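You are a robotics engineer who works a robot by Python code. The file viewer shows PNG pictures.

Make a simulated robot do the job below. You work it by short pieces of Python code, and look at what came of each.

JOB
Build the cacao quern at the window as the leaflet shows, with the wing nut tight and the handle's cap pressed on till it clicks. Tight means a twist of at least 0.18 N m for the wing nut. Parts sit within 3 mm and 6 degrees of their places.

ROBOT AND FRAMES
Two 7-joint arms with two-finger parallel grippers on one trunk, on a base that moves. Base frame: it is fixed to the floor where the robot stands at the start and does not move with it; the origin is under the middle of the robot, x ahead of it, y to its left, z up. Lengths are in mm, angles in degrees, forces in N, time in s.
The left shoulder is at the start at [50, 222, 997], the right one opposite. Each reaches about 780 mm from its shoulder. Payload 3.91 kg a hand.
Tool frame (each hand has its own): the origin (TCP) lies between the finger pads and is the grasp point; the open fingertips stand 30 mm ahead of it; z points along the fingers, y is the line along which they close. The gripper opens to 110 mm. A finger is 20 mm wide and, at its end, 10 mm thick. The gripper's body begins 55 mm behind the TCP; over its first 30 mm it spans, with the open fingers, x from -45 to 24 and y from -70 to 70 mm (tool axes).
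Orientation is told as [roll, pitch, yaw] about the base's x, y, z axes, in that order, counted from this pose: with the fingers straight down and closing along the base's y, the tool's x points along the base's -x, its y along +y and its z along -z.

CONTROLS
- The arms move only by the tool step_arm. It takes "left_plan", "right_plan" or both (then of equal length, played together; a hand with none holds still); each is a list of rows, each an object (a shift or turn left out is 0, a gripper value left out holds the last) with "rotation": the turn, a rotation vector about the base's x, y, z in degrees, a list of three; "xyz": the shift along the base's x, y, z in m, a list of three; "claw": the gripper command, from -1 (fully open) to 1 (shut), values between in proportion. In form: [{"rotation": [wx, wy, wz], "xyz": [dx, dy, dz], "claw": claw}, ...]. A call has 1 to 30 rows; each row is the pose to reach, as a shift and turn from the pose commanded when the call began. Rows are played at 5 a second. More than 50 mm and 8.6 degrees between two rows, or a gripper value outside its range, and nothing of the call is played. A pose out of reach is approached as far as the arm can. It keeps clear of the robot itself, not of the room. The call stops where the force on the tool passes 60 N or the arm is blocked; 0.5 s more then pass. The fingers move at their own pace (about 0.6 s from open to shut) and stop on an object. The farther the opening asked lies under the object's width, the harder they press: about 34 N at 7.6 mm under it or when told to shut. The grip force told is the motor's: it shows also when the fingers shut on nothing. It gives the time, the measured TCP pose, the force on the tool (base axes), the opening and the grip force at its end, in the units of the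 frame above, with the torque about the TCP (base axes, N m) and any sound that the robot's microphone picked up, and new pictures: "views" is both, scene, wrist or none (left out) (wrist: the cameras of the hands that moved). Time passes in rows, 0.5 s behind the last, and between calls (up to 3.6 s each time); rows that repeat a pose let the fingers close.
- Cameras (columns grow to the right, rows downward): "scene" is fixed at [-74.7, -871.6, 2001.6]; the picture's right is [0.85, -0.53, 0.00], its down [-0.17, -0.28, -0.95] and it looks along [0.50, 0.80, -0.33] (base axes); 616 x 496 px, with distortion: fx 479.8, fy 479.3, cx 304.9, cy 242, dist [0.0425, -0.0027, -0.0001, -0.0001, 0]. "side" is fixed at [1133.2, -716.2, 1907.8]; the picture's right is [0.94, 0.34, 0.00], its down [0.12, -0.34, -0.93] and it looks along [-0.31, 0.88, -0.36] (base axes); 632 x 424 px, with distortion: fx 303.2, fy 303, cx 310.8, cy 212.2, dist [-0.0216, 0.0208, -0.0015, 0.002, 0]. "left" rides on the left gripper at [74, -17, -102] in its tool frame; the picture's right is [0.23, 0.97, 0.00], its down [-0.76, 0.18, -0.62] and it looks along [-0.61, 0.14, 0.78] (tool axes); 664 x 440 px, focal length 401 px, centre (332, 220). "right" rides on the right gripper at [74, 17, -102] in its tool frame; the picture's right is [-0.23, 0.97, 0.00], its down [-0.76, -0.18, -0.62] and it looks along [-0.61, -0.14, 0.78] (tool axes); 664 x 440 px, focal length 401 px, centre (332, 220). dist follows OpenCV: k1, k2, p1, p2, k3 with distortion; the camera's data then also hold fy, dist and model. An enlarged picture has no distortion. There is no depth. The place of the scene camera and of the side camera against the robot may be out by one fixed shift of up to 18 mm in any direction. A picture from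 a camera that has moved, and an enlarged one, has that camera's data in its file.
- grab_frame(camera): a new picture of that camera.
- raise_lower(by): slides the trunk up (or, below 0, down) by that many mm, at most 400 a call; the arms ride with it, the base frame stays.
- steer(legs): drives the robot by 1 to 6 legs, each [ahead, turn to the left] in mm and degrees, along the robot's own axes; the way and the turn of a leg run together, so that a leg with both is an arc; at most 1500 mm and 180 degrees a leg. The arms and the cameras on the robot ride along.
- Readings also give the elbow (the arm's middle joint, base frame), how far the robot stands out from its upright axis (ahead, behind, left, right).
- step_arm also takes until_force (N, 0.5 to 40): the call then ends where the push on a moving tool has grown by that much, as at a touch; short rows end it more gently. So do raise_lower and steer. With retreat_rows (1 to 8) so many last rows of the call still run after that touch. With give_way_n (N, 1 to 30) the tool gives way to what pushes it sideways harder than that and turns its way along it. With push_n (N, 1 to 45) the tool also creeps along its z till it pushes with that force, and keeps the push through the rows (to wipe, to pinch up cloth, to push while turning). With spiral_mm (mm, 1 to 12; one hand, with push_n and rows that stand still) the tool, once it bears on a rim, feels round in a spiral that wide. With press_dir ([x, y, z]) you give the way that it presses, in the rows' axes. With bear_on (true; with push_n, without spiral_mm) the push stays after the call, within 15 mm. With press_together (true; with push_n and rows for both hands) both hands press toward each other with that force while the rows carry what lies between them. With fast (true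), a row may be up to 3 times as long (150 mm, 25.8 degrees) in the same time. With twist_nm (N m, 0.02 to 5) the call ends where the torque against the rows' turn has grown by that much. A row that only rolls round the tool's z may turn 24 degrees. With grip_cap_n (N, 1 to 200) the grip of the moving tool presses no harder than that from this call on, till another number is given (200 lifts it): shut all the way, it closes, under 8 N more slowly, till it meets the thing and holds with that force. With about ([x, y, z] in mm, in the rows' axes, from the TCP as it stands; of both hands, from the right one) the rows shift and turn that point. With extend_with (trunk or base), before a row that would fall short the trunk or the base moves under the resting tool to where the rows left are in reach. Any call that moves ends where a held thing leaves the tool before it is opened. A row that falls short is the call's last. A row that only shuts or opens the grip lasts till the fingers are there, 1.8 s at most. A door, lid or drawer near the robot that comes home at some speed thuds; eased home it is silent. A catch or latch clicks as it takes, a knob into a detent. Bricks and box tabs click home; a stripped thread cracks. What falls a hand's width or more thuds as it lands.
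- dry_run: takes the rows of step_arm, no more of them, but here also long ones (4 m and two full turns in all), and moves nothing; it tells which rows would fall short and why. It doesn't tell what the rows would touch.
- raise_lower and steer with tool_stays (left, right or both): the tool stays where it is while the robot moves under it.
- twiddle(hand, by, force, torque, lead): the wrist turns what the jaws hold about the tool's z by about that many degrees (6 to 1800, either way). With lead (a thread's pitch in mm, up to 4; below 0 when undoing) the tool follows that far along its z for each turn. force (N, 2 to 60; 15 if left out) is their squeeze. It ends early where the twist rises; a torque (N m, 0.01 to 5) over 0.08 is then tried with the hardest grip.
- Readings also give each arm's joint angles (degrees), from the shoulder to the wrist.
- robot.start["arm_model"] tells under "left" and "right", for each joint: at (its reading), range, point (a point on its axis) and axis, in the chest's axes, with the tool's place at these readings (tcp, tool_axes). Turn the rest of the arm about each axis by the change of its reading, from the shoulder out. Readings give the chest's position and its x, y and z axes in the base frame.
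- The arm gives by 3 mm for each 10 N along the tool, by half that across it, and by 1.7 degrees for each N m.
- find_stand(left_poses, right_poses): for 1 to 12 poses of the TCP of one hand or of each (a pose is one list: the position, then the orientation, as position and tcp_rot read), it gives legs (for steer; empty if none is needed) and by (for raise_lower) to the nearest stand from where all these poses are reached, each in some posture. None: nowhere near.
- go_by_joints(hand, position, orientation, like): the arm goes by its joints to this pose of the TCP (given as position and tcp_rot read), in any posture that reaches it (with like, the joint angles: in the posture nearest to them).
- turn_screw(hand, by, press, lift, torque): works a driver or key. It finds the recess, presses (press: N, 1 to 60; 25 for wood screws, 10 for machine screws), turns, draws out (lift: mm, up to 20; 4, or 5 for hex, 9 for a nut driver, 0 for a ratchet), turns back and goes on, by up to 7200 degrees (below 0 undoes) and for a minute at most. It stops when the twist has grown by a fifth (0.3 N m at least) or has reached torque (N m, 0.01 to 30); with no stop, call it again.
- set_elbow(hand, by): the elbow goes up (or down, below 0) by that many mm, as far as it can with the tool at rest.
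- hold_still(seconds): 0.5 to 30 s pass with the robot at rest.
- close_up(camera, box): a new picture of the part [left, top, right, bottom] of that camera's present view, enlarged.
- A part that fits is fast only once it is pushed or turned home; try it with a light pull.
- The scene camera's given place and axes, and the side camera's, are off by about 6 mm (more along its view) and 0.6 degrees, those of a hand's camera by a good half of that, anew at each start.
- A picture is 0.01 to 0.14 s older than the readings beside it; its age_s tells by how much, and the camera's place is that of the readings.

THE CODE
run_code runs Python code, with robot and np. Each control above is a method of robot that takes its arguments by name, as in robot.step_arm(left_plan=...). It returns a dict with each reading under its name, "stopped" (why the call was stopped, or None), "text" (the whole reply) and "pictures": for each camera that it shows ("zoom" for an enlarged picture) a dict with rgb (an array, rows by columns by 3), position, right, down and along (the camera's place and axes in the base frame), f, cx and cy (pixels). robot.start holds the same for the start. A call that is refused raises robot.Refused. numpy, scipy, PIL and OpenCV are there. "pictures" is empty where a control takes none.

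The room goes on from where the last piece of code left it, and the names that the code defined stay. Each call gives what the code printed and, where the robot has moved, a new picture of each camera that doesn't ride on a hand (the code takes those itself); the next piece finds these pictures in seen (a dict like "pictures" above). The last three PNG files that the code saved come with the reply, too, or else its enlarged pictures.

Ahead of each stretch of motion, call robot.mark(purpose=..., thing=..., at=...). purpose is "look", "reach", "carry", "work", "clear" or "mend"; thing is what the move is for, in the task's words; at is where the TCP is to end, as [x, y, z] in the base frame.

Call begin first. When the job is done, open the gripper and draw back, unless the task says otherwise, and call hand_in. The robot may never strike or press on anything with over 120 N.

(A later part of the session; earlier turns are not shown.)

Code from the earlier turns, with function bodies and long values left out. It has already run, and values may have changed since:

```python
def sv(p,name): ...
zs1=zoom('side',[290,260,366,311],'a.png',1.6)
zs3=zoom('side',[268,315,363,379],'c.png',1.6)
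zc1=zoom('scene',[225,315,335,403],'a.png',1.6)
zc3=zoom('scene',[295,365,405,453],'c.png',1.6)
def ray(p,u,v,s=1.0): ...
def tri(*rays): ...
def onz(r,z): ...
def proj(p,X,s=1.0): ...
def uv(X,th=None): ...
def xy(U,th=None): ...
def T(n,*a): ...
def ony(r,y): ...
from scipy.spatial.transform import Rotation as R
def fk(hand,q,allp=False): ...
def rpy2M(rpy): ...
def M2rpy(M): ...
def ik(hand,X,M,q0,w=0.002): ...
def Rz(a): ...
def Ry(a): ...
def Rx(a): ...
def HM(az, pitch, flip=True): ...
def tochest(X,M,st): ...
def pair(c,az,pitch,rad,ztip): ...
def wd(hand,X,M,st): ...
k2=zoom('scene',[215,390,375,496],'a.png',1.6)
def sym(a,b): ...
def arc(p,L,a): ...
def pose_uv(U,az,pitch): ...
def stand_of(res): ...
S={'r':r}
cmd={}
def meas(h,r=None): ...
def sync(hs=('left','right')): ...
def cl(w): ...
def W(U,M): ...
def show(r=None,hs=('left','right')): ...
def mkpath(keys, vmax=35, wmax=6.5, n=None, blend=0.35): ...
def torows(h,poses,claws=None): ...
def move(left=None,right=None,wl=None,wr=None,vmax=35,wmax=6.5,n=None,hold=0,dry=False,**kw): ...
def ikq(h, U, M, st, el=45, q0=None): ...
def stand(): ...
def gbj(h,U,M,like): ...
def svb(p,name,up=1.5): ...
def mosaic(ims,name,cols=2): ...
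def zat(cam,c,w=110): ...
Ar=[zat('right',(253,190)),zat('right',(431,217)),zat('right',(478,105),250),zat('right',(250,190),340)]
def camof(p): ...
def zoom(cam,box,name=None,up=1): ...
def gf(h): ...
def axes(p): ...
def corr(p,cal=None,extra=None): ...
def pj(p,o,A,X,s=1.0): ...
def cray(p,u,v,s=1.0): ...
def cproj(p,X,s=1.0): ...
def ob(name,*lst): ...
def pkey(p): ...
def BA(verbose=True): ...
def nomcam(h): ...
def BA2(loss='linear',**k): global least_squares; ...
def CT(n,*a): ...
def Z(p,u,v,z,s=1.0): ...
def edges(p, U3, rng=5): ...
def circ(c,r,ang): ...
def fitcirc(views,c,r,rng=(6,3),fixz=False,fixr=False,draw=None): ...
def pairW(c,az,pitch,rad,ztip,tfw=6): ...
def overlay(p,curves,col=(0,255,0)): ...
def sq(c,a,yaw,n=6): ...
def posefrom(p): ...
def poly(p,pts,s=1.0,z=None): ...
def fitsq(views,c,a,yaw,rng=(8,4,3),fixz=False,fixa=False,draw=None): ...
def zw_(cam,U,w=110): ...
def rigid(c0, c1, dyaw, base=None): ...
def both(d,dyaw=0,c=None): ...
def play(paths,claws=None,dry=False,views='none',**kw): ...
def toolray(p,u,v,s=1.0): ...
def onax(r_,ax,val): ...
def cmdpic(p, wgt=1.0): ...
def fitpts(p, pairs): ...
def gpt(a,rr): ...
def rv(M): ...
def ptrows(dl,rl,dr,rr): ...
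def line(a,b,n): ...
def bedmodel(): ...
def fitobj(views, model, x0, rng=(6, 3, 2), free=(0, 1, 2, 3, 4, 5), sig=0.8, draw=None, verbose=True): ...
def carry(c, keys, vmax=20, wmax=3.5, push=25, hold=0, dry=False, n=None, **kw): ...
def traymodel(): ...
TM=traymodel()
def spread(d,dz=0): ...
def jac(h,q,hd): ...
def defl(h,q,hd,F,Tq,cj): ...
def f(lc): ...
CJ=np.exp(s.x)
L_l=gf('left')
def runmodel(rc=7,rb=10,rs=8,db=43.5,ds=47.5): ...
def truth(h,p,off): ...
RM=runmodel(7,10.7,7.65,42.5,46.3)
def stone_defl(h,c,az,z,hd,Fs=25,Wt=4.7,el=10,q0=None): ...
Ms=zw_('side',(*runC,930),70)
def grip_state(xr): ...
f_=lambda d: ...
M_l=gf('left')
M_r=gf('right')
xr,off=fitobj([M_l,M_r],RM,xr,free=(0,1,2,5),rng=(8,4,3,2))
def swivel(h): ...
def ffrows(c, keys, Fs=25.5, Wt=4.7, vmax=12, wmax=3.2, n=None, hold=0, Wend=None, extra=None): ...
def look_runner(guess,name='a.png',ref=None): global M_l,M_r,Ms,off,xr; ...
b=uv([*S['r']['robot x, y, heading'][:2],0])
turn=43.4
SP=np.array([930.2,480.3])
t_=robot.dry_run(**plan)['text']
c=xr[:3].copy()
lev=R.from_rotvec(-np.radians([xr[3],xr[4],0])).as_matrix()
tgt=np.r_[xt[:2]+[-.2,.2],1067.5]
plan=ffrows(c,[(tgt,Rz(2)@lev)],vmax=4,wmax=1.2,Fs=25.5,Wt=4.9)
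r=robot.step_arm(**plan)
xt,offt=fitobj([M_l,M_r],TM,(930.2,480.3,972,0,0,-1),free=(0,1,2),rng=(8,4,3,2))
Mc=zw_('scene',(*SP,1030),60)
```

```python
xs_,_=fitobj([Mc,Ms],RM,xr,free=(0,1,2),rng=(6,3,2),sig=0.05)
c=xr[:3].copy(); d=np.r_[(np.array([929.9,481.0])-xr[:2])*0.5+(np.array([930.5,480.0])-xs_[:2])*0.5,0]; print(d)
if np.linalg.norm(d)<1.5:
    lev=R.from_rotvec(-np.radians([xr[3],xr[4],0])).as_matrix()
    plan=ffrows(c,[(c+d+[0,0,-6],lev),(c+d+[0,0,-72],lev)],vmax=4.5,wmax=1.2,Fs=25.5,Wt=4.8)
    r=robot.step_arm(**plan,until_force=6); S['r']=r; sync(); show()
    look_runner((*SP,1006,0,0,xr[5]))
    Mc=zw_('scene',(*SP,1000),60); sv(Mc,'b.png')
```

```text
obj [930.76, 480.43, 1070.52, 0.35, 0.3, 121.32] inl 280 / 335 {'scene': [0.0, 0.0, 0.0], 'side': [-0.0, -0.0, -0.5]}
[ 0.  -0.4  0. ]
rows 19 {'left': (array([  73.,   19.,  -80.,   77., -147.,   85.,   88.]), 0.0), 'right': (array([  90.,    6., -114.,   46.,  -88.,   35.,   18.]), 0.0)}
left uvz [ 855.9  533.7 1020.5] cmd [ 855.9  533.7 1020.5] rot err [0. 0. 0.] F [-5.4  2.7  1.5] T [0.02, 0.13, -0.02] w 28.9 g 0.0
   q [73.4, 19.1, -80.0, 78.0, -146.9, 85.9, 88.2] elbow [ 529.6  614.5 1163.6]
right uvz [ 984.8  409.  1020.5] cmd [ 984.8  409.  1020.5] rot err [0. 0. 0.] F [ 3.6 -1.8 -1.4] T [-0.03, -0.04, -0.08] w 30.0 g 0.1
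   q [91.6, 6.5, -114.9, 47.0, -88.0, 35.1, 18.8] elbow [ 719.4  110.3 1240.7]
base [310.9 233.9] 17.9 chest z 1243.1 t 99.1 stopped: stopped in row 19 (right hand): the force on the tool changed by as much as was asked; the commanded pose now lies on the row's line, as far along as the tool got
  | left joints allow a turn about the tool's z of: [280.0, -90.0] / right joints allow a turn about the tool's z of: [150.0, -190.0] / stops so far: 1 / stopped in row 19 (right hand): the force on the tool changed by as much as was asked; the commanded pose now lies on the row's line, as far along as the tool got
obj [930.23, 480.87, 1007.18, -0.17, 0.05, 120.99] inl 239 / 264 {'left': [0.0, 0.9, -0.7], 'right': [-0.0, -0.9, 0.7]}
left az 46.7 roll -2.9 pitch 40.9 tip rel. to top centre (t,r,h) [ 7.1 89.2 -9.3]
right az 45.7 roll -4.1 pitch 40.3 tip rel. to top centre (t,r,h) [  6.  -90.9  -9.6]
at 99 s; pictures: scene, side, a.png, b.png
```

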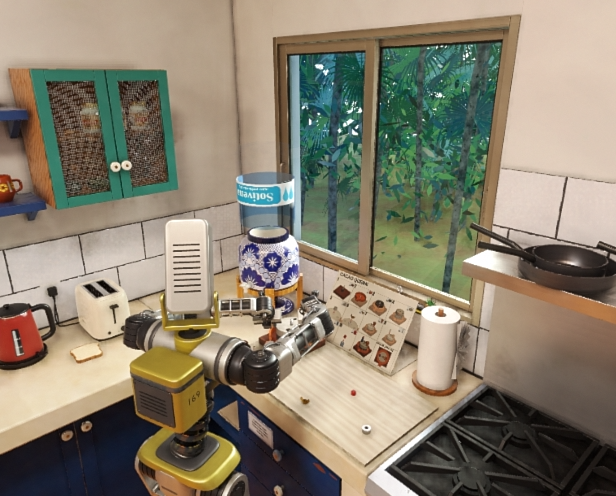

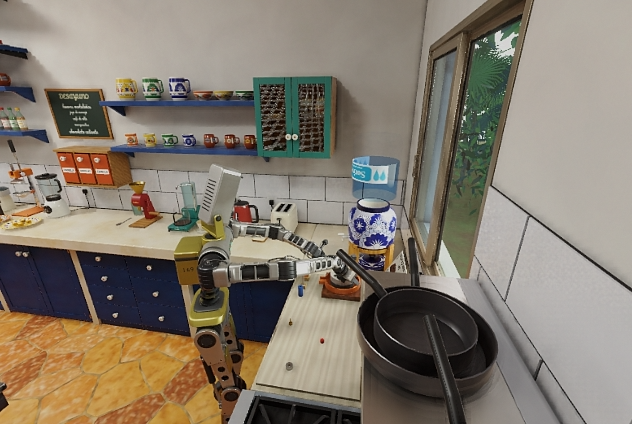

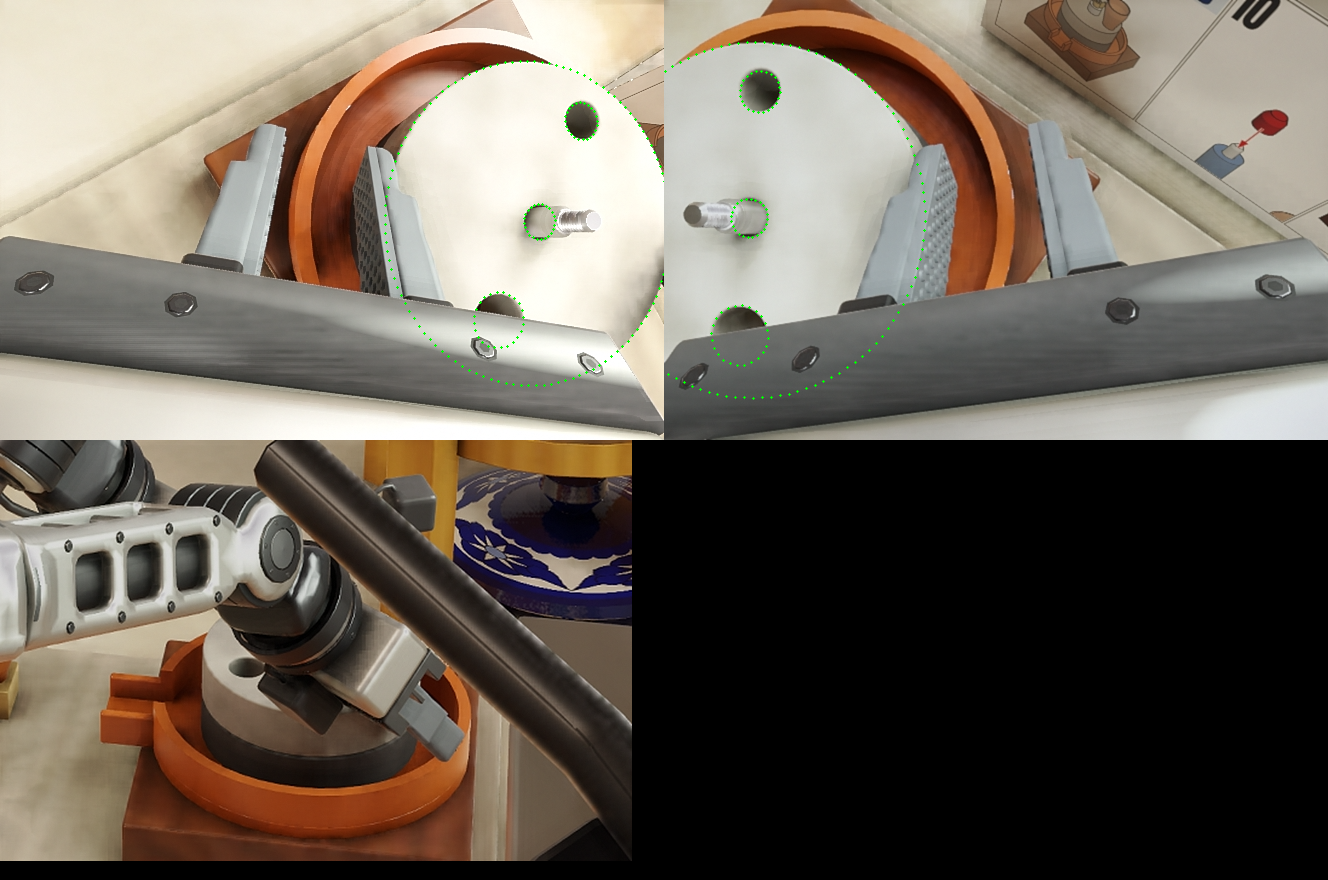

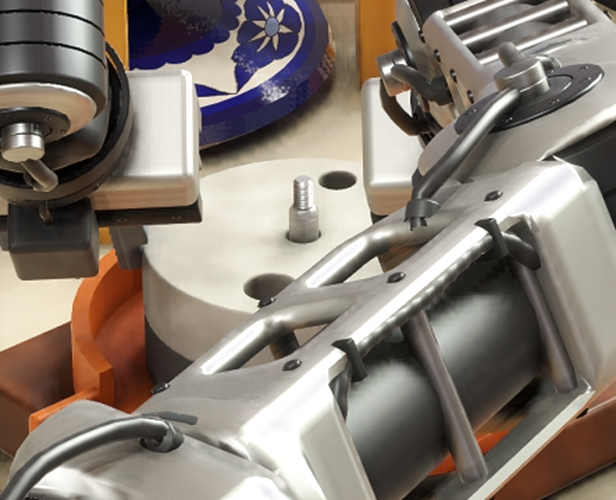

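```python
SP=np.array([930.2,480.6]); runYaw=xr[5]
# commanded poses: measured less the small remaining deflection
for h in cmd:
    X,M=meas(h); F=uv(S['r'][h+'_ft_force']); d=defl(h,S['r'][h+'_joint angles'],stand()[2],F,uv(S['r'][h+'_wrist_torque']),CJ)
    cmd[h]=(X-xy(d[:3]),R.from_rotvec(-np.radians(xy(d[3:]))).as_matrix()@M); print(d)
az0=-12
ks=[pairW(SP,45,40,97,998,7)]+[pairW(SP,a,40,97,998,7) for a in np.linspace(45,az0,9)[1:-1]]+[pairW(SP,az0,40,94,997,7)]
t_=move([k[0] for k in ks],[k[1] for k in ks],vmax=10,wmax=6,dry=True)['text']; print(t_)
if t_.startswith('every'):
    robot.mark(purpose='reach',thing='runner stone',at=[float(v) for v in ks[-1][0][0]])
    move([k[0] for k in ks],[k[1] for k in ks],vmax=10,wmax=6); show()
    M_l=gf('left'); M_r=gf('right')
    xr,off=fitobj([M_l,M_r],RM,(*SP,1007,0,0,runYaw),free=(0,1,2,5),rng=(8,4,3,2),draw='a.png'); grip_state(xr)
```

```text
[-0.9  1.9 -0.5  0.2  0.2  0.3]
[ 1.8 -2.3 -0.4 -0.2 -0.1 -0.2]
every row is in reach
left uvz [ 938.4  576.  1023.2] cmd [ 937.7  575.1 1020. ] rot err [ 0.   0.1 -0.1] F [-0.5 -0.7 -0.4] T [-0.02, 0.0, 0.0] w 29.6 g 0.0
   q [75.7, 20.1, -73.0, 48.1, -104.5, 49.9, -5.4] elbow [ 532.3  623.  1177.7]
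right uvz [ 898.2  389.6 1024. ] cmd [ 898.6  391.2 1020. ] rot err [ 0.1  0.1 -0.1] F [-1.  -0.1  0.2] T [0.03, 0.01, 0.01] w 30.3 g 0.1
   q [99.6, -4.3, -123.0, 62.4, -106.8, 70.7, 104.9] elbow [ 696.9  161.4 1278.8]
base [310.9 233.9] 17.9 chest z 1240.0 t 102.2 stopped: None
  | left joints allow a turn about the tool's z of: [160.0, -180.0] / right joints allow a turn about the tool's z of: [70.0, -270.0] / stops so far: 1
obj [930.41, 480.07, 1007.12, 0.0, 0.0, 120.81] inl 240 / 272 {'left': [0.5, 0.1, -0.5], 'right': [-0.5, -0.1, 0.5]}
left az -12.1 roll -0.0 pitch 39.9 tip rel. to top centre (t,r,h) [ 7.  95.5 -6.9]
right az -12.1 roll 0.1 pitch 39.9 tip rel. to top centre (t,r,h) [  6.8 -95.2  -6.1]
at 102 s; pictures: scene, side, a.png
```

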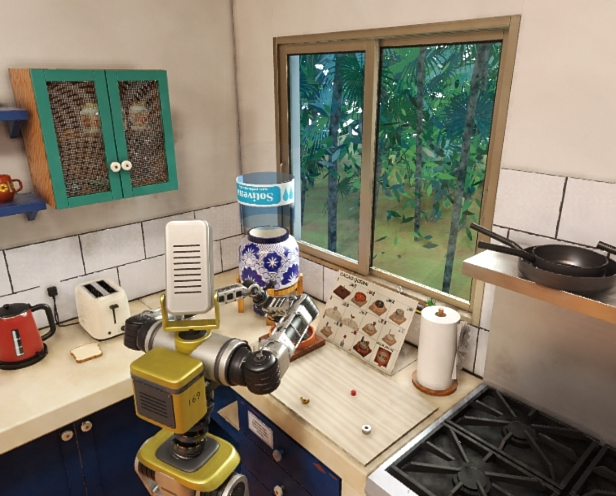

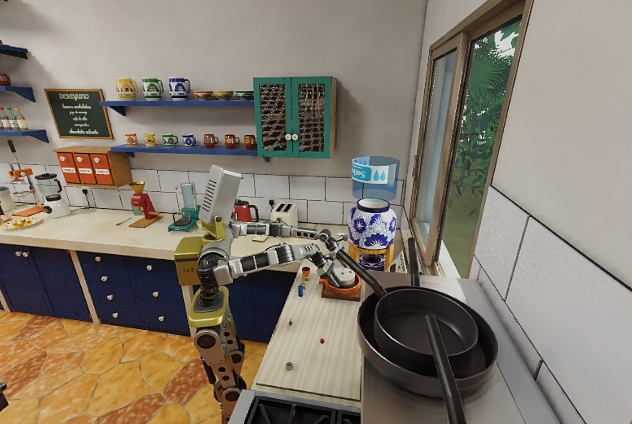

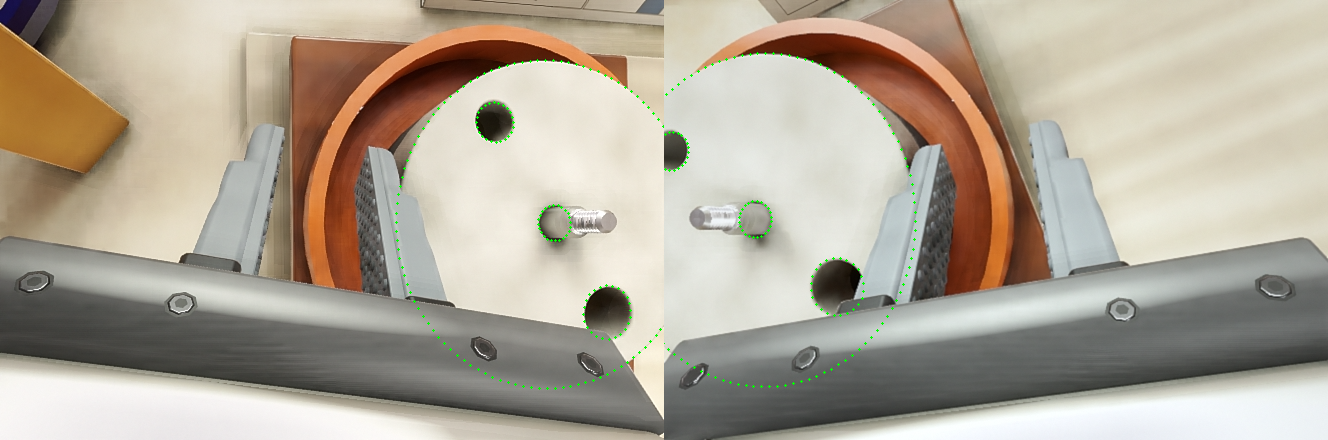

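```python
robot.mark(purpose='work',thing='runner stone',at=[float(v) for v in pairW(SP,46,40,89,997,7)[0][0]])
z0=[{'xyz':[0,0,-0.003],'rotation':[0,0,0]}]*6
r=robot.step_arm(left_plan=z0,right_plan=z0,push_n=12,press_together=True); S['r']=r; sync(); show()
M_l=gf('left'); M_r=gf('right')
xr,off=fitobj([M_l,M_r],RM,xr,free=(0,1,2,5),rng=(8,4,3,2)); grip_state(xr)
need=179.0-xr[5]; c=np.r_[SP,1007]
plan=ffrows(c,[(c,Rz(need+1.5))],Fs=12,Wt=0.5,wmax=4.5)
t_=robot.dry_run(**plan)['text']; print(need,t_)
if t_.startswith('every'):
    r=robot.step_arm(**plan); S['r']=r; sync(); show()
    M_l=gf('left'); M_r=gf('right')
    xr,off=fitobj([M_l,M_r],RM,(*xr[:5],178),free=(0,1,2,3,4,5),rng=(14,8,4,3,2),draw='a.png'); grip_state(xr)
```

```text
left uvz [ 936.2  570.1 1019.5] cmd [ 936.2  570.1 1019.5] rot err [0. 0. 0.] F [3.9 9.3 0.4] T [0.15, -0.03, 0.1] w 28.3 g 0.0
   q [75.4, 20.5, -74.0, 50.3, -106.8, 49.4, -1.9] elbow [ 530.   623.7 1169.1]
right uvz [ 901.9  395.8 1021.2] cmd [ 901.9  395.8 1021.2] rot err [0. 0. 0.] F [ -3.8 -14.    3.7] T [-0.2, 0.03, -0.18] w 28.1 g 0.0
   q [98.0, -6.6, -122.8, 57.5, -106.2, 71.3, 102.9] elbow [ 690.6  171.5 1267.4]
base [310.9 233.9] 17.9 chest z 1239.6 t 103.5 stopped: None
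  | left joints allow a turn about the tool's z of: [170.0, -180.0] / right joints allow a turn about the tool's z of: [70.0, -270.0] / stops so far: 1
obj [930.16, 481.38, 1006.68, 0.0, 0.0, 122.11] inl 221 / 265 {'left': [0.6, 0.1, -0.3], 'right': [-0.6, -0.1, 0.3]}
left az -11.3 roll 0.8 pitch 40.0 tip rel. to top centre (t,r,h) [  7.9  88.5 -10.2]
right az -12.7 roll -0.5 pitch 40.1 tip rel. to top centre (t,r,h) [ 10.6 -89.9  -8.4]
rows 15 {'left': (array([  73.,   17.,  -78.,   75., -147.,   89.,   84.]), 0.0), 'right': (array([  94.,    3., -124.,   42.,  -67.,   31.,    9.]), 0.0)}
56.892041936498956 every row is in reach
left uvz [ 858.2  531.6 1019.2] cmd [ 858.2  531.6 1019.2] rot err [0. 0. 0.] F [-6.8  7.3 -2.8] T [0.07, 0.25, 0.13] w 28.2 g 0.0
   q [74.3, 17.2, -80.2, 75.5, -145.8, 88.1, 85.3] elbow [ 539.5  606.7 1168.8]
right uvz [ 986.6  413.7 1019.6] cmd [ 986.6  413.7 1019.6] rot err [0. 0. 0.] F [  7.1 -11.1   2.8] T [-0.2, -0.08, -0.06] w 28.6 g 0.0
   q [88.6, 6.4, -107.8, 42.9, -86.5, 37.4, 12.8] elbow [ 719.9  112.1 1225.6]
base [310.9 233.9] 17.9 chest z 1239.5 t 107.1 stopped: None
  | left joints allow a turn about the tool's z of: [280.0, -100.0] / right joints allow a turn about the tool's z of: [160.0, -180.0] / stops so far: 1
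obj [929.94, 480.38, 1007.43, -0.17, 0.52, 180.56] inl 211 / 264 {'left': [-0.5, 0.4, -1.2], 'right': [0.5, -0.4, 1.2]}
left az 46.6 roll 0.5 pitch 40.1 tip rel. to top centre (t,r,h) [  7.2  87.6 -11.2]
right az 45.7 roll -0.5 pitch 40.1 tip rel. to top centre (t,r,h) [ 11.1 -87.3 -10.8]
at 107 s; pictures: scene, side, a.png
```

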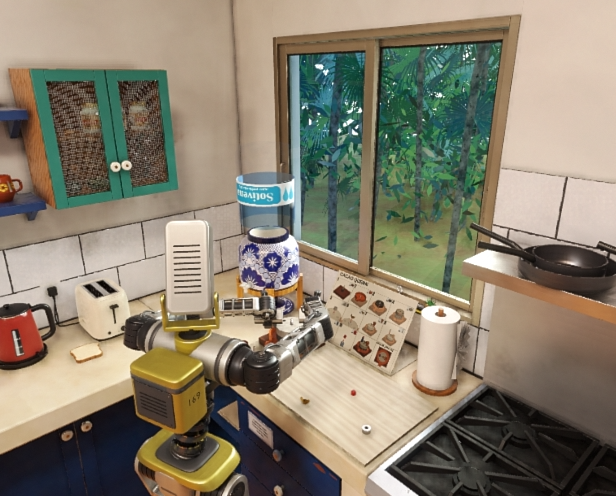

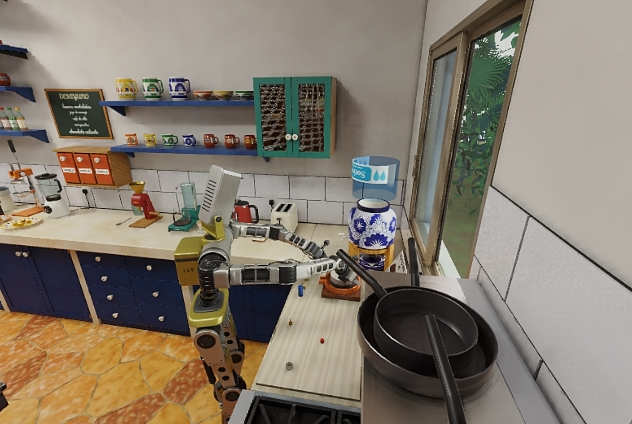

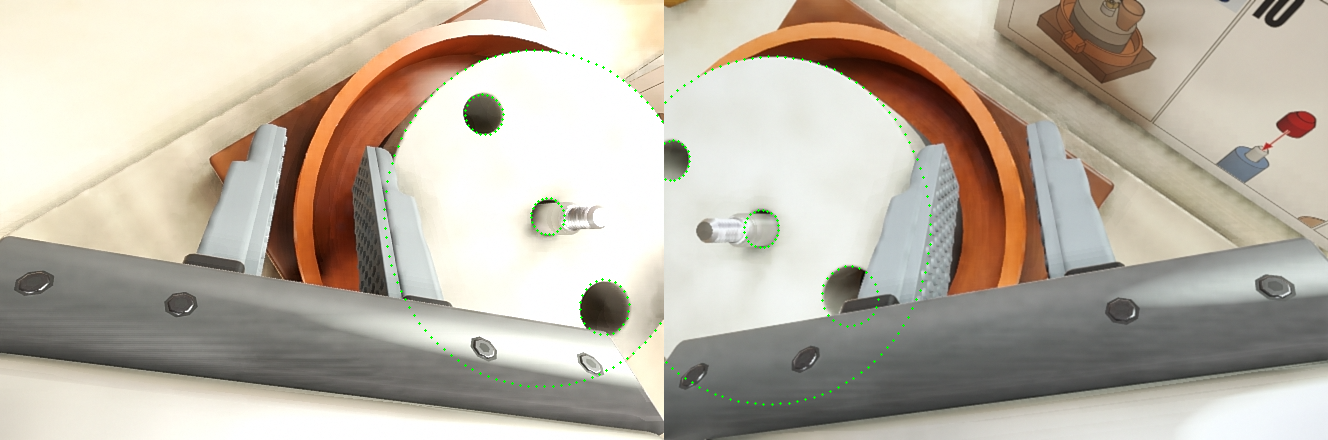

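```python
D={}
for h in cmd:
    X,M=meas(h); d=defl(h,S['r'][h+'_joint angles'],stand()[2],uv(S['r'][h+'_ft_force']),uv(S['r'][h+'_wrist_torque']),CJ); D[h]=d
    cmd[h]=(X-xy(d[:3]),R.from_rotvec(-np.radians(xy(d[3:]))).as_matrix()@M)
c=np.r_[SP,1007]; k1_=dict(zip(('left','right'),rigid(c,c,-1.5)))
paths={}; st=stand(); n=xy(Rz(45)@[0,1,0])
park=(np.array([st[0],st[1],0])+Rz(st[2])@[270,-330,0]+[0,0,1110],HM(st[2]+15,30))
preL=(np.array([820,413,1105.]),HM(8,0))
starts={}
for h,sg in (('left',1),('right',-1)):
    X,M=k1_[h]; Xf=X+xy(D[h][:3]); Mf=R.from_rotvec(np.radians(xy(D[h][3:]))).as_matrix()@M
    paths[h]=[(X,M),(X,M),((X+Xf)/2+n*sg*2,Mf),(Xf+n*sg*8,Mf)]; starts[h]=paths[h][-1]
up=lambda h,dz,dn:(starts[h][0]+[0,0,dz]+n*dn,starts[h][1])
keys={'left':[starts['left'],up('left',75,8),W(np.array([835,480,1105.]),HM(27,18)),W(*preL)],
      'right':[starts['right'],up('right',75,-8),W(np.array([860,210,1115.]),HM(40,35)),W(*park)]}
p2=mkpath(keys,35,6.5)
for h in paths: paths[h]+=p2[h]
print(len(paths['left'])); t_=play(paths,dry=True)['text']; print(t_)
if t_.startswith('every'):
    robot.mark(purpose='clear',thing='runner stone',at=[float(v) for v in xy(preL[0])])
    nn=len(paths['left'])
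    play(paths,{'left':[None]*9+[cl(50)]*(nn-9)}); show()
    Ns=zw_('side',(*SP,1000),70); Nc=zw_('scene',(*SP,1000),70); N_l=gf('left')
    xr,off=fitobj([Ns,Nc],RM,(*SP,1007,0,0,179),free=(0,1,2,5),rng=(6,4,3,2),sig=0.3)
    mosaic([Ns,Nc,N_l],'a.png')
```

```text
24
right hand would fall short: row 22, 23, 24 (row 22: joint 4 at its end (1 is at the shoulder); short by 33.0 mm and 1.0 degrees; the last pose is in reach with the trunk moved by -100.0 mm; with extend_with the robot looks for a place from which the rows are in reach)
at 107 s; pictures: scene, side
```

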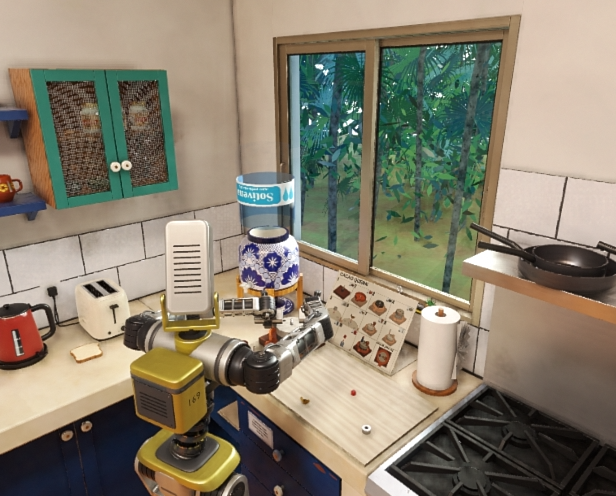

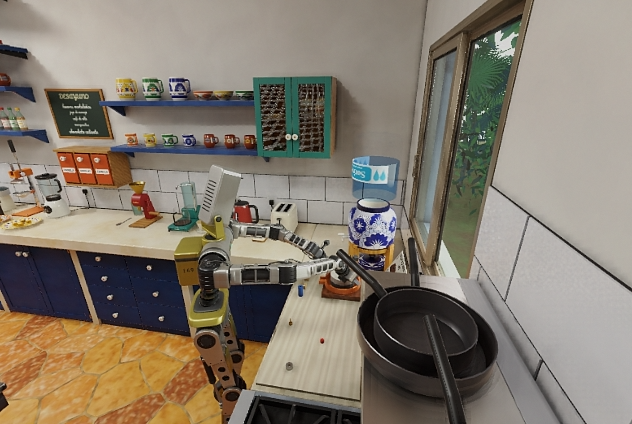

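```python
park=(np.array([st[0],st[1],0])+Rz(st[2])@[350,-350,0]+[0,0,1110],HM(st[2]+15,30))
keys['right'][-1]=W(*park); p2=mkpath(keys,35,6.5)
for h in paths: paths[h]=paths[h][:4]+p2[h]
print(len(paths['left'])); t_=play(paths,dry=True)['text']; print(t_)
if t_.startswith('every'):
    robot.mark(purpose='clear',thing='runner stone',at=[float(v) for v in xy(preL[0])])
    nn=len(paths['left'])
    play(paths,{'left':[None]*9+[cl(50)]*(nn-9)}); show()
    Ns=zw_('side',(*SP,1000),70); Nc=zw_('scene',(*SP,1000),70); N_l=gf('left')
    xr,off=fitobj([Ns,Nc],RM,(*SP,1007,0,0,179),free=(0,1,2,5),rng=(6,4,3,2),sig=0.3)
    mosaic([Ns,Nc,N_l],'a.png')
```

```text
22
every row is in reach
left uvz [ 817.6  414.9 1104.7] cmd [ 820.  413. 1105.] rot err [-0.1 -0.   0.1] F [-0.7 -0.3  1.4] T [-0.01, 0.01, 0.03] w 49.9 g 0.0
   q [85.2, 4.1, -68.5, 58.2, -105.5, 105.2, 41.0] elbow [ 578.   549.5 1225.1]
right uvz [ 758.1   -0.2 1111.5] cmd [ 754.4    1.3 1110. ] rot err [ 0.1 -0.2 -0.1] F [-0.  -0.2  0.5] T [-0.01, 0.02, -0.03] w 30.6 g 0.0
   q [131.7, 104.3, -118.4, 135.0, -97.7, 76.8, 18.6] elbow [ 490.9 -256.7 1199.9]
base [310.9 233.9] 17.9 chest z 1242.4 t 111.8 stopped: None
  | left joints allow a turn about the tool's z of: [210.0, -130.0] / right joints allow a turn about the tool's z of: [150.0, -190.0] / stops so far: 1
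obj [931.0, 480.03, 1006.57, 0.0, 0.0, 180.33] inl 362 / 372 {'scene': [0.1, 0.3, 0.0], 'side': [-0.1, -0.3, -0.0]}
at 112 s; pictures: scene, side, a.png
```

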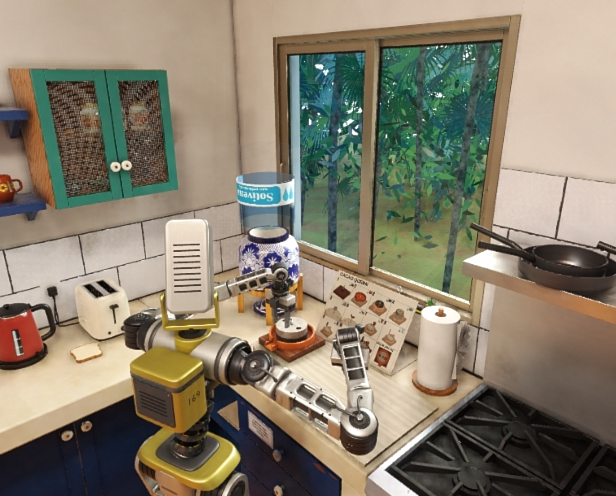

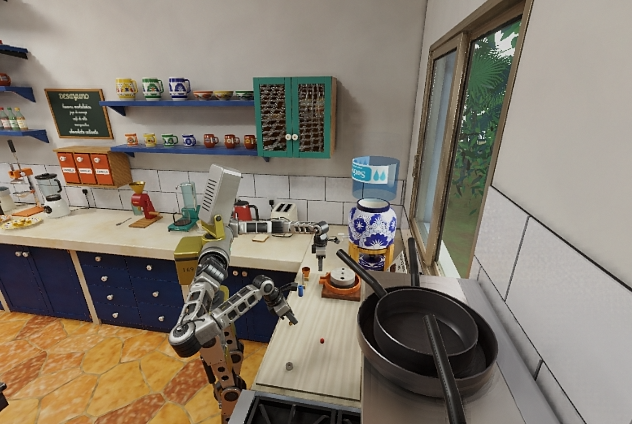

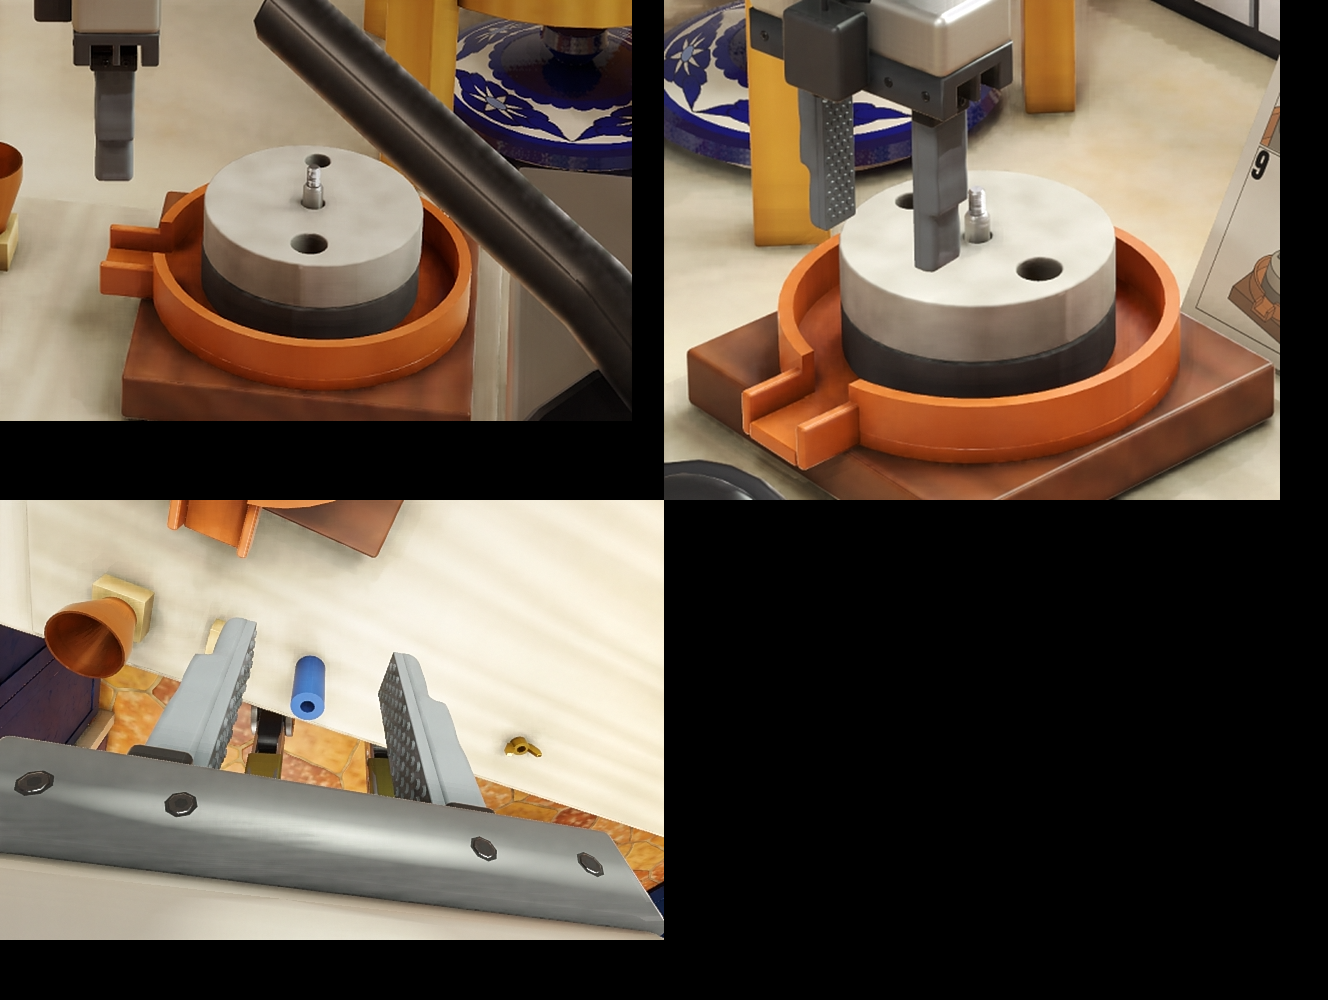

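```python
Nn=zw_('left',(714,170,922),70); Nh=zw_('left',(721,539,960),170); Nsl=zw_('left',(718,390,945),110)
Sn=zw_('side',(714,170,922),20); Ssp=zw_('side',(761,-64,920),20); Sh=zw_('side',(720,470,950),50)
mosaic([Nn,Nh,Nsl,Sn,Ssp,Sh],'a.png')
zk=zoom('scene',[330,290,420,365],'b.png',1.6)
print([(z['f'],z['rgb'].shape) for z in (Nn,Nh,Nsl,Sn,Ssp,Sh)])
```

```text
[(3751.5, (440, 664, 3)), (1565.2, (440, 664, 3)), (2415.3, (440, 664, 3)), (4748.4, (421, 632, 3)), (4748.4, (421, 632, 3)), (3821.8, (421, 632, 3))]
at 112 s; pictures: a.png, b.png
```

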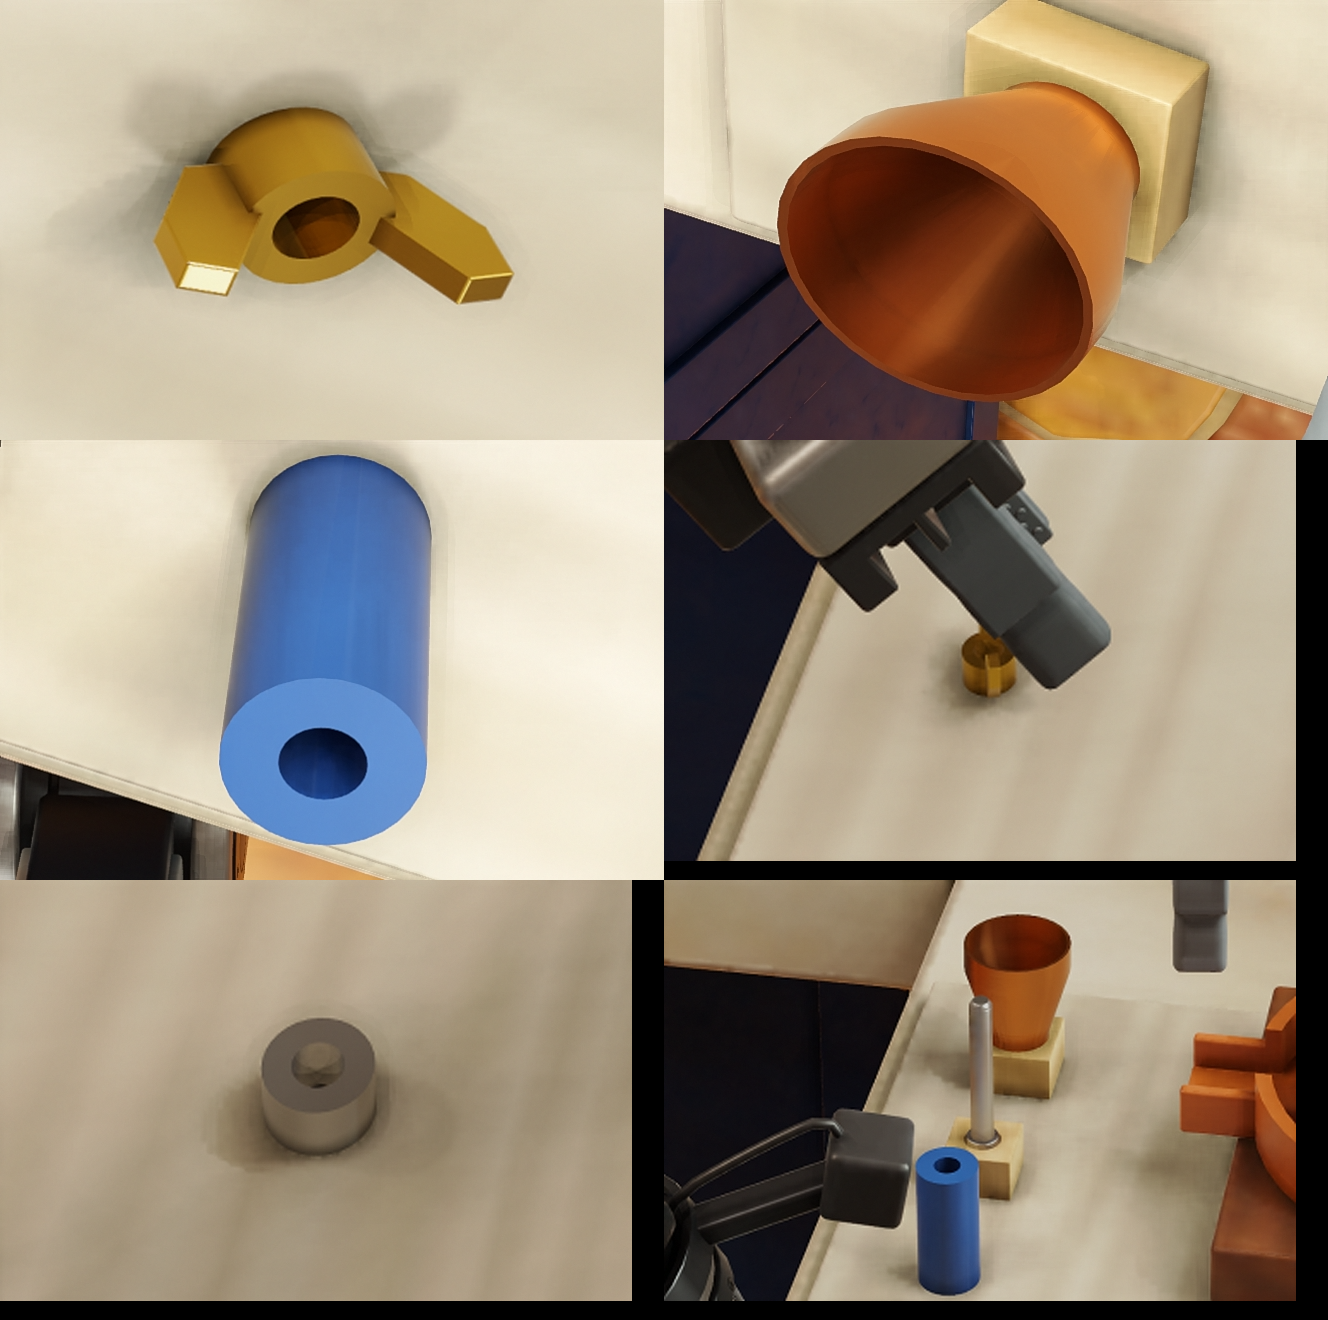

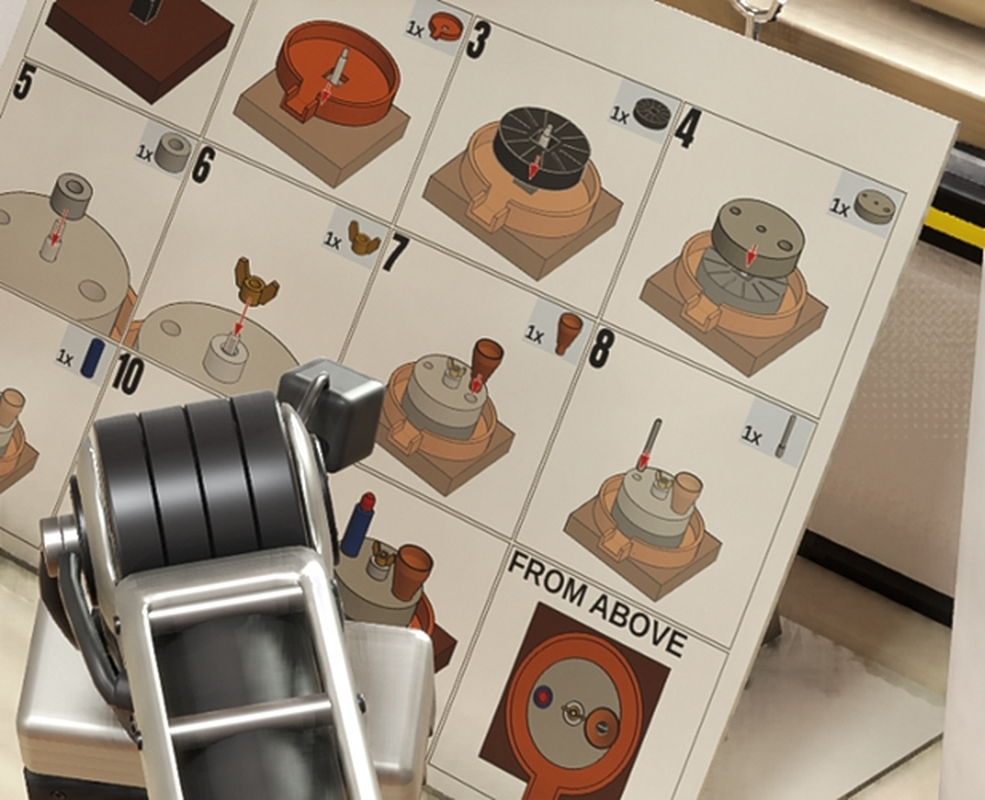

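```python
print('spacer'); sp_o=fitcirc([Ssp,zc3,L_l],(760.7,-64.5,924),14,rng=(8,4,3)); sp_i=fitcirc([Ssp,zc3],sp_o[:3],6.7,rng=(6,3),fixz=True)
fitcirc([(Ssp,np.arange(220,340,4.)),(zc3,np.arange(170,280,4.))],(*sp_o[:2],910.5),sp_o[3],rng=(6,3),fixr=True)
print('nut'); nt_o=fitcirc([Nn,zs3,k2],(713.9,170.2,920.7),7.5,rng=(10,5,3)); nt_i=fitcirc([Nn,k2],nt_o[:3],4,rng=(10,5,3),fixz=True)
CT('wing+v tip',(Nn,208,279),(k2,531,191,1.6),(zs3,243,40,1.6)); CT('wing-v tip',(Nn,486,288),(k2,576,207,1.6))
print('hopper'); hp=fitcirc([Nh,Sh,zc1],(721.5,538.9,980.6),23,rng=(10,5,3))
print('sleeve'); sl_o=fitcirc([Nsl,Sh],(718.4,390,965.6),12,rng=(10,5,3)); sl_i=fitcirc([Nsl,Sh],sl_o[:3],5.2,rng=(10,5,3),fixz=True)
def diam(p,a,b,U,s=1.0):
    o,A=corr(p); return np.hypot(a[0]-b[0],a[1]-b[1])/s/p['f']*((xy(U)-o)@A[:,2])
print('pin dia',diam(Sh,(970-664,200),(993-664,200),(719.6,459.7,960)),'collar',diam(Sh,(966-664,260),(1002-664,260),(719.6,459.7,930)))
CT('pin foot',(zc1,266,431,1.6),(zs1,179,322,1.6)); CT('pin block corner',(zc1,315,432,1.6),(zs1,209,348,1.6)); CT('hopper block corner',(zc1,216,357,1.6),(zs1,250,241,1.6),(Nh,1171-664,105))
print('cap',diam(Ar[1],(934,220),(1063,220),(870.5,85.7,920)),diam(Ar[1],(963,220),(1047,220),(870.5,85.7,925)))
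```

```text
spacer
circle [760.96, -64.88, 923.61, 13.95] inliers 203 / 250
circle [760.97, -64.9, 923.61, 6.56] inliers 172 / 177
circle [761.0, -65.0, 909.62, 13.95] inliers 59 / 60
nut
circle [713.92, 170.51, 920.7, 6.86] inliers 64 / 155
circle [713.25, 169.86, 920.71, 4.0] inliers 100 / 108
wing+v tip [708.5 183.3 929.6] [1.  0.5 0.7]
wing-v tip [716.9 155.5 929.4] [0.4 0.4]
hopper
circle [721.13, 539.24, 980.69, 23.8] inliers 224 / 267
sleeve
circle [717.09, 389.81, 965.97, 12.95] inliers 117 / 159
circle [717.05, 389.8, 965.97, 5.55] inliers 121 / 159
pin dia 9.873382525203157 collar 15.556098825479872
pin foot [719.5 459.9 931.4] [0.4 0.4]
pin block corner [734.8 445.1 930.7] [0.6 0.6]
hopper block corner [738.5 521.2 932.3] [0.1 0.5 0.6]
cap 18.52132773870905 11.88841964058547
at 112 s; pictures: none, as the robot has not moved
```

```python
spC=np.array([761.0,-64.9]); MAT=909.8
robot.mark(purpose='reach',thing='spacer',at=[float(v) for v in xy([*spC,MAT+32])])
r=robot.steer(legs=[[0,-53]]); S['r']=r; sync(); show()
def V(U,az): return W(np.array(U,float),HM(az,0))
if not r['stopped']:
    t_=move(V((*spC,MAT+62),-45),dry=True)['text']; print(t_)
    if t_.startswith('every'):
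        move(V((*spC,MAT+62),-45),vmax=30); show(hs=['left'])
        O_l=gf('left'); Ol=zw_('left',(*spC,920),160); Os=zw_('side',(*spC,940),40)
        mosaic([O_l,Ol,Os],'a.png')
```

```text
left uvz [ 764.4  -67.2 1103.9] cmd [ 764.4  -67.2 1103.9] rot err [0. 0. 0.] F [0.6 0.2 0.2] T [0.03, -0.01, 0.01] w 49.9 g 0.1
   q [85.1, 4.2, -68.6, 58.4, -105.5, 105.1, 41.3] elbow [ 726.8  209.6 1224.5]
right uvz [ 393.  -263.5 1111.5] cmd [ 393.  -263.5 1111.5] rot err [0. 0. 0.] F [ 0.1 -0.1 -0.3] T [0.0, 0.02, -0.04] w 30.6 g 0.0
   q [131.3, 104.1, -118.0, 135.0, -97.6, 76.8, 18.7] elbow [  28.1 -199.2 1199.9]
base [311.5 227.7] -35.5 chest z 1242.4 t 114.9 stopped: None
  | stops so far: 1
every row is in reach
left uvz [759.8 -65.7 974.4] cmd [761.  -64.9 971.8] rot err [ 0.2  0.1 -0. ] F [-0.  -0.8  0.1] T [0.01, -0.04, -0.01] w 49.9 g 0.1
   q [73.1, 5.2, -75.0, 58.5, -111.2, 92.3, 41.2] elbow [ 722.6  218.7 1159.4]
base [311.5 227.7] -35.5 chest z 1242.4 t 116.6 stopped: None
  | left joints allow a turn about the tool's z of: [210.0, -150.0] / stops so far: 1
at 117 s; pictures: scene, side, a.png
```

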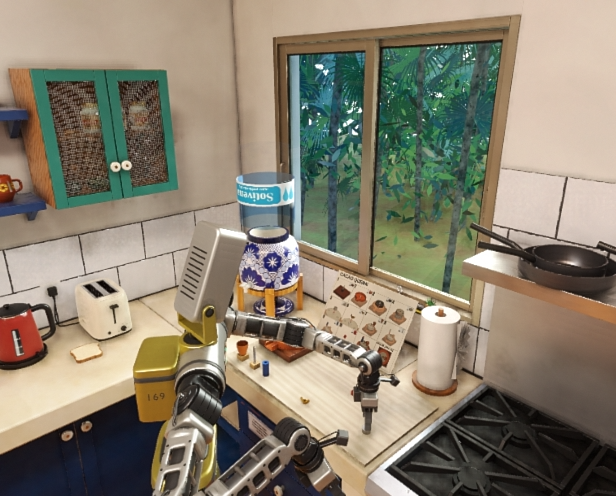

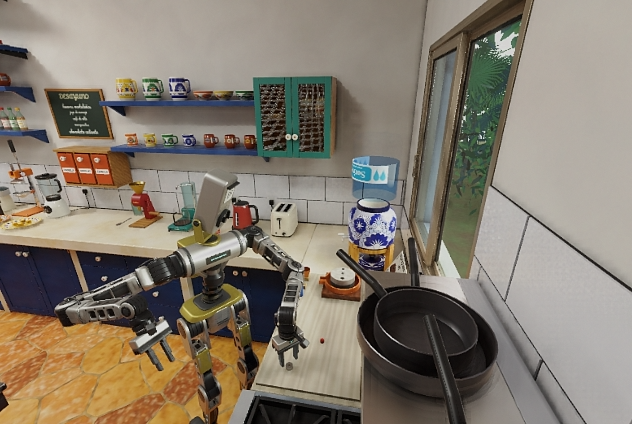

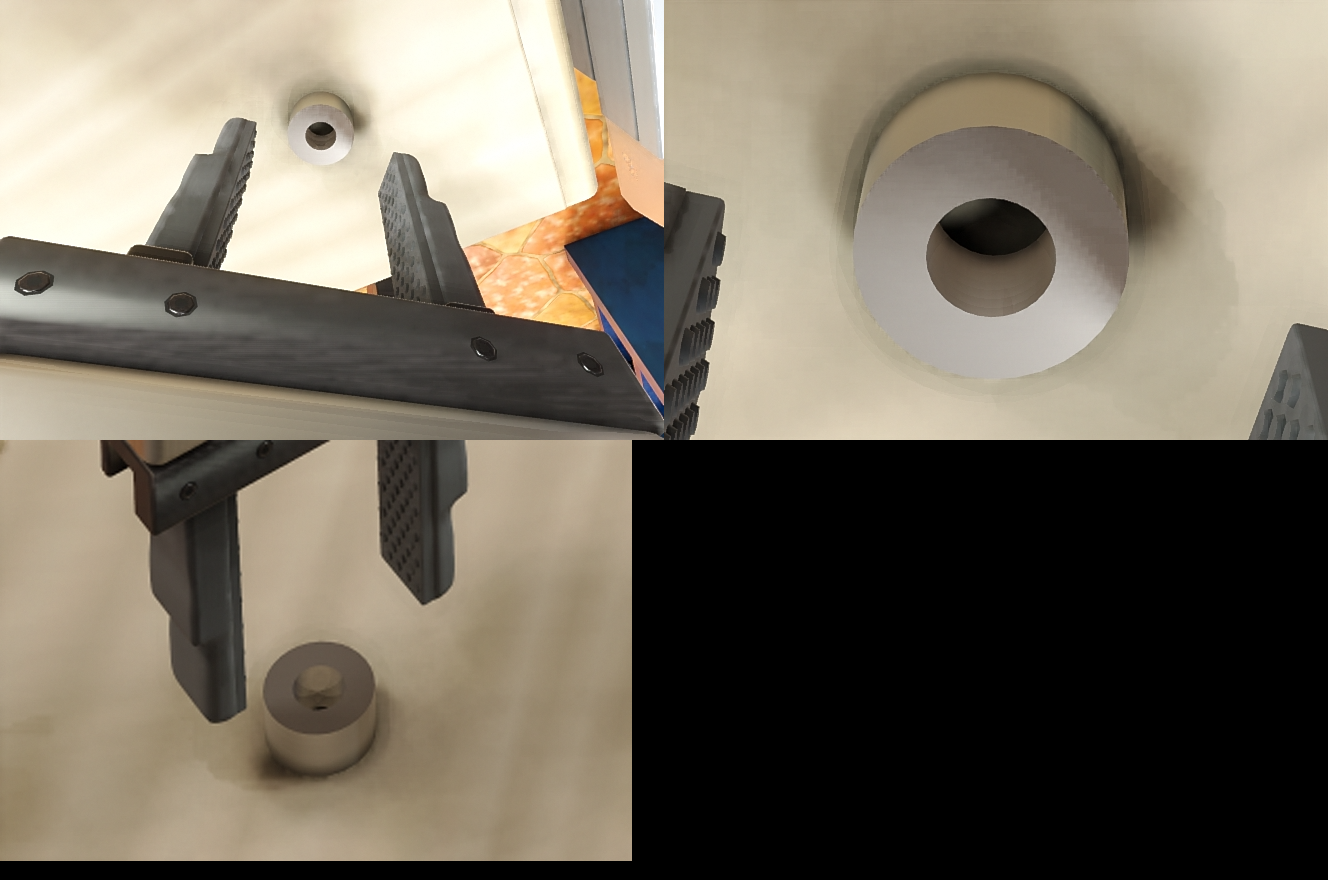

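```python
def ringmodel(*rs): return [circ((0,0,0),r_,np.arange(0,360,5.)) for r_ in rs]
def in_tool(p,U):
    X,M=posefrom(p); return M.T@(xy(U)-X)
def ring(p,rs,guess,free=(0,1,2),rng=(14,7,3,2),draw=None):
    x,_=fitobj([p],ringmodel(*rs),(*guess,0,0,0),free=free,rng=rng,sig=0.001,draw=draw,verbose=False)
    t=in_tool(p,x[:3]); print('ring',np.round(x[:5],2).tolist(),'in tool',np.round(t,2).tolist()); return x,t
def shift(h,d): return (cmd[h][0]+np.array(d,float),cmd[h][1])
def toolshift(t,want):
    # base-frame shift that brings a point seen at t (tool frame) to want
    return cmd['left'][1]@(np.array(t)-np.array(want))
x,t=ring(Ol,(13.95,6.56),(*spC,923.6)); x2,t2=ring(Ol,(13.95,6.56),x[:3]*[1,1,0]+[0,0,923.6],free=(0,1))
t=(t+t2)/2
d=toolshift(t,(0,0,18.5)); print(uv(d))
move([shift('left',d*[1,1,.45]),shift('left',d)],vmax=12); show(hs=['left'])
Ol=zw_('left',(*spC,920),160); x,t=ring(Ol,(13.95,6.56),(*spC,923.6))
if np.hypot(t[0],t[1])<2.5:
    move(cmd['left'],wl=10,n=3); show(hs=['left'])
Ol=zw_('left',(*spC,920),160); x,tsp=ring(Ol,(13.95,6.56),(*spC,923.6),draw='a.png')
```

```text
ring [760.81, -64.58, 924.26, 0.0, 0.0] in tool [1.37, -0.72, 50.49]
ring [760.55, -64.43, 923.6, 0.0, 0.0] in tool [1.08, -0.64, 51.15]
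[  1.3  -0.4 -32.3]
left uvz [761.5 -65.6 943.6] cmd [762.3 -65.3 939.5] rot err [0.1 0.1 0. ] F [ 1.1 -0.4 -0.1] T [-0.02, 0.02, 0.01] w 49.9 g 0.0
   q [70.6, 4.4, -76.5, 55.7, -112.5, 88.7, 39.7] elbow [ 718.   219.4 1149.7]
base [311.5 227.7] -35.5 chest z 1242.4 t 117.9 stopped: None
  | left joints allow a turn about the tool's z of: [210.0, -140.0] / stops so far: 1
ring [759.71, -63.68, 925.14, 0.0, 0.0] in tool [-0.81, 0.2, 18.35]
left uvz [761.5 -65.7 943.6] cmd [762.3 -65.3 939.5] rot err [0.1 0.1 0. ] F [ 0.4 -0.5  0.2] T [-0.02, 0.02, 0.0] w 27.0 g 33.9
   q [70.6, 4.4, -76.5, 55.7, -112.5, 88.7, 39.7] elbow [ 718.   219.4 1149.7]
base [311.5 227.7] -35.5 chest z 1242.4 t 118.9 stopped: None
  | left joints allow a turn about the tool's z of: [210.0, -140.0] / stops so far: 1
ring [761.88, -65.29, 925.6, 0.0, 0.0] in tool [1.87, -0.35, 17.77]
at 119 s; pictures: scene, side, a.png
```

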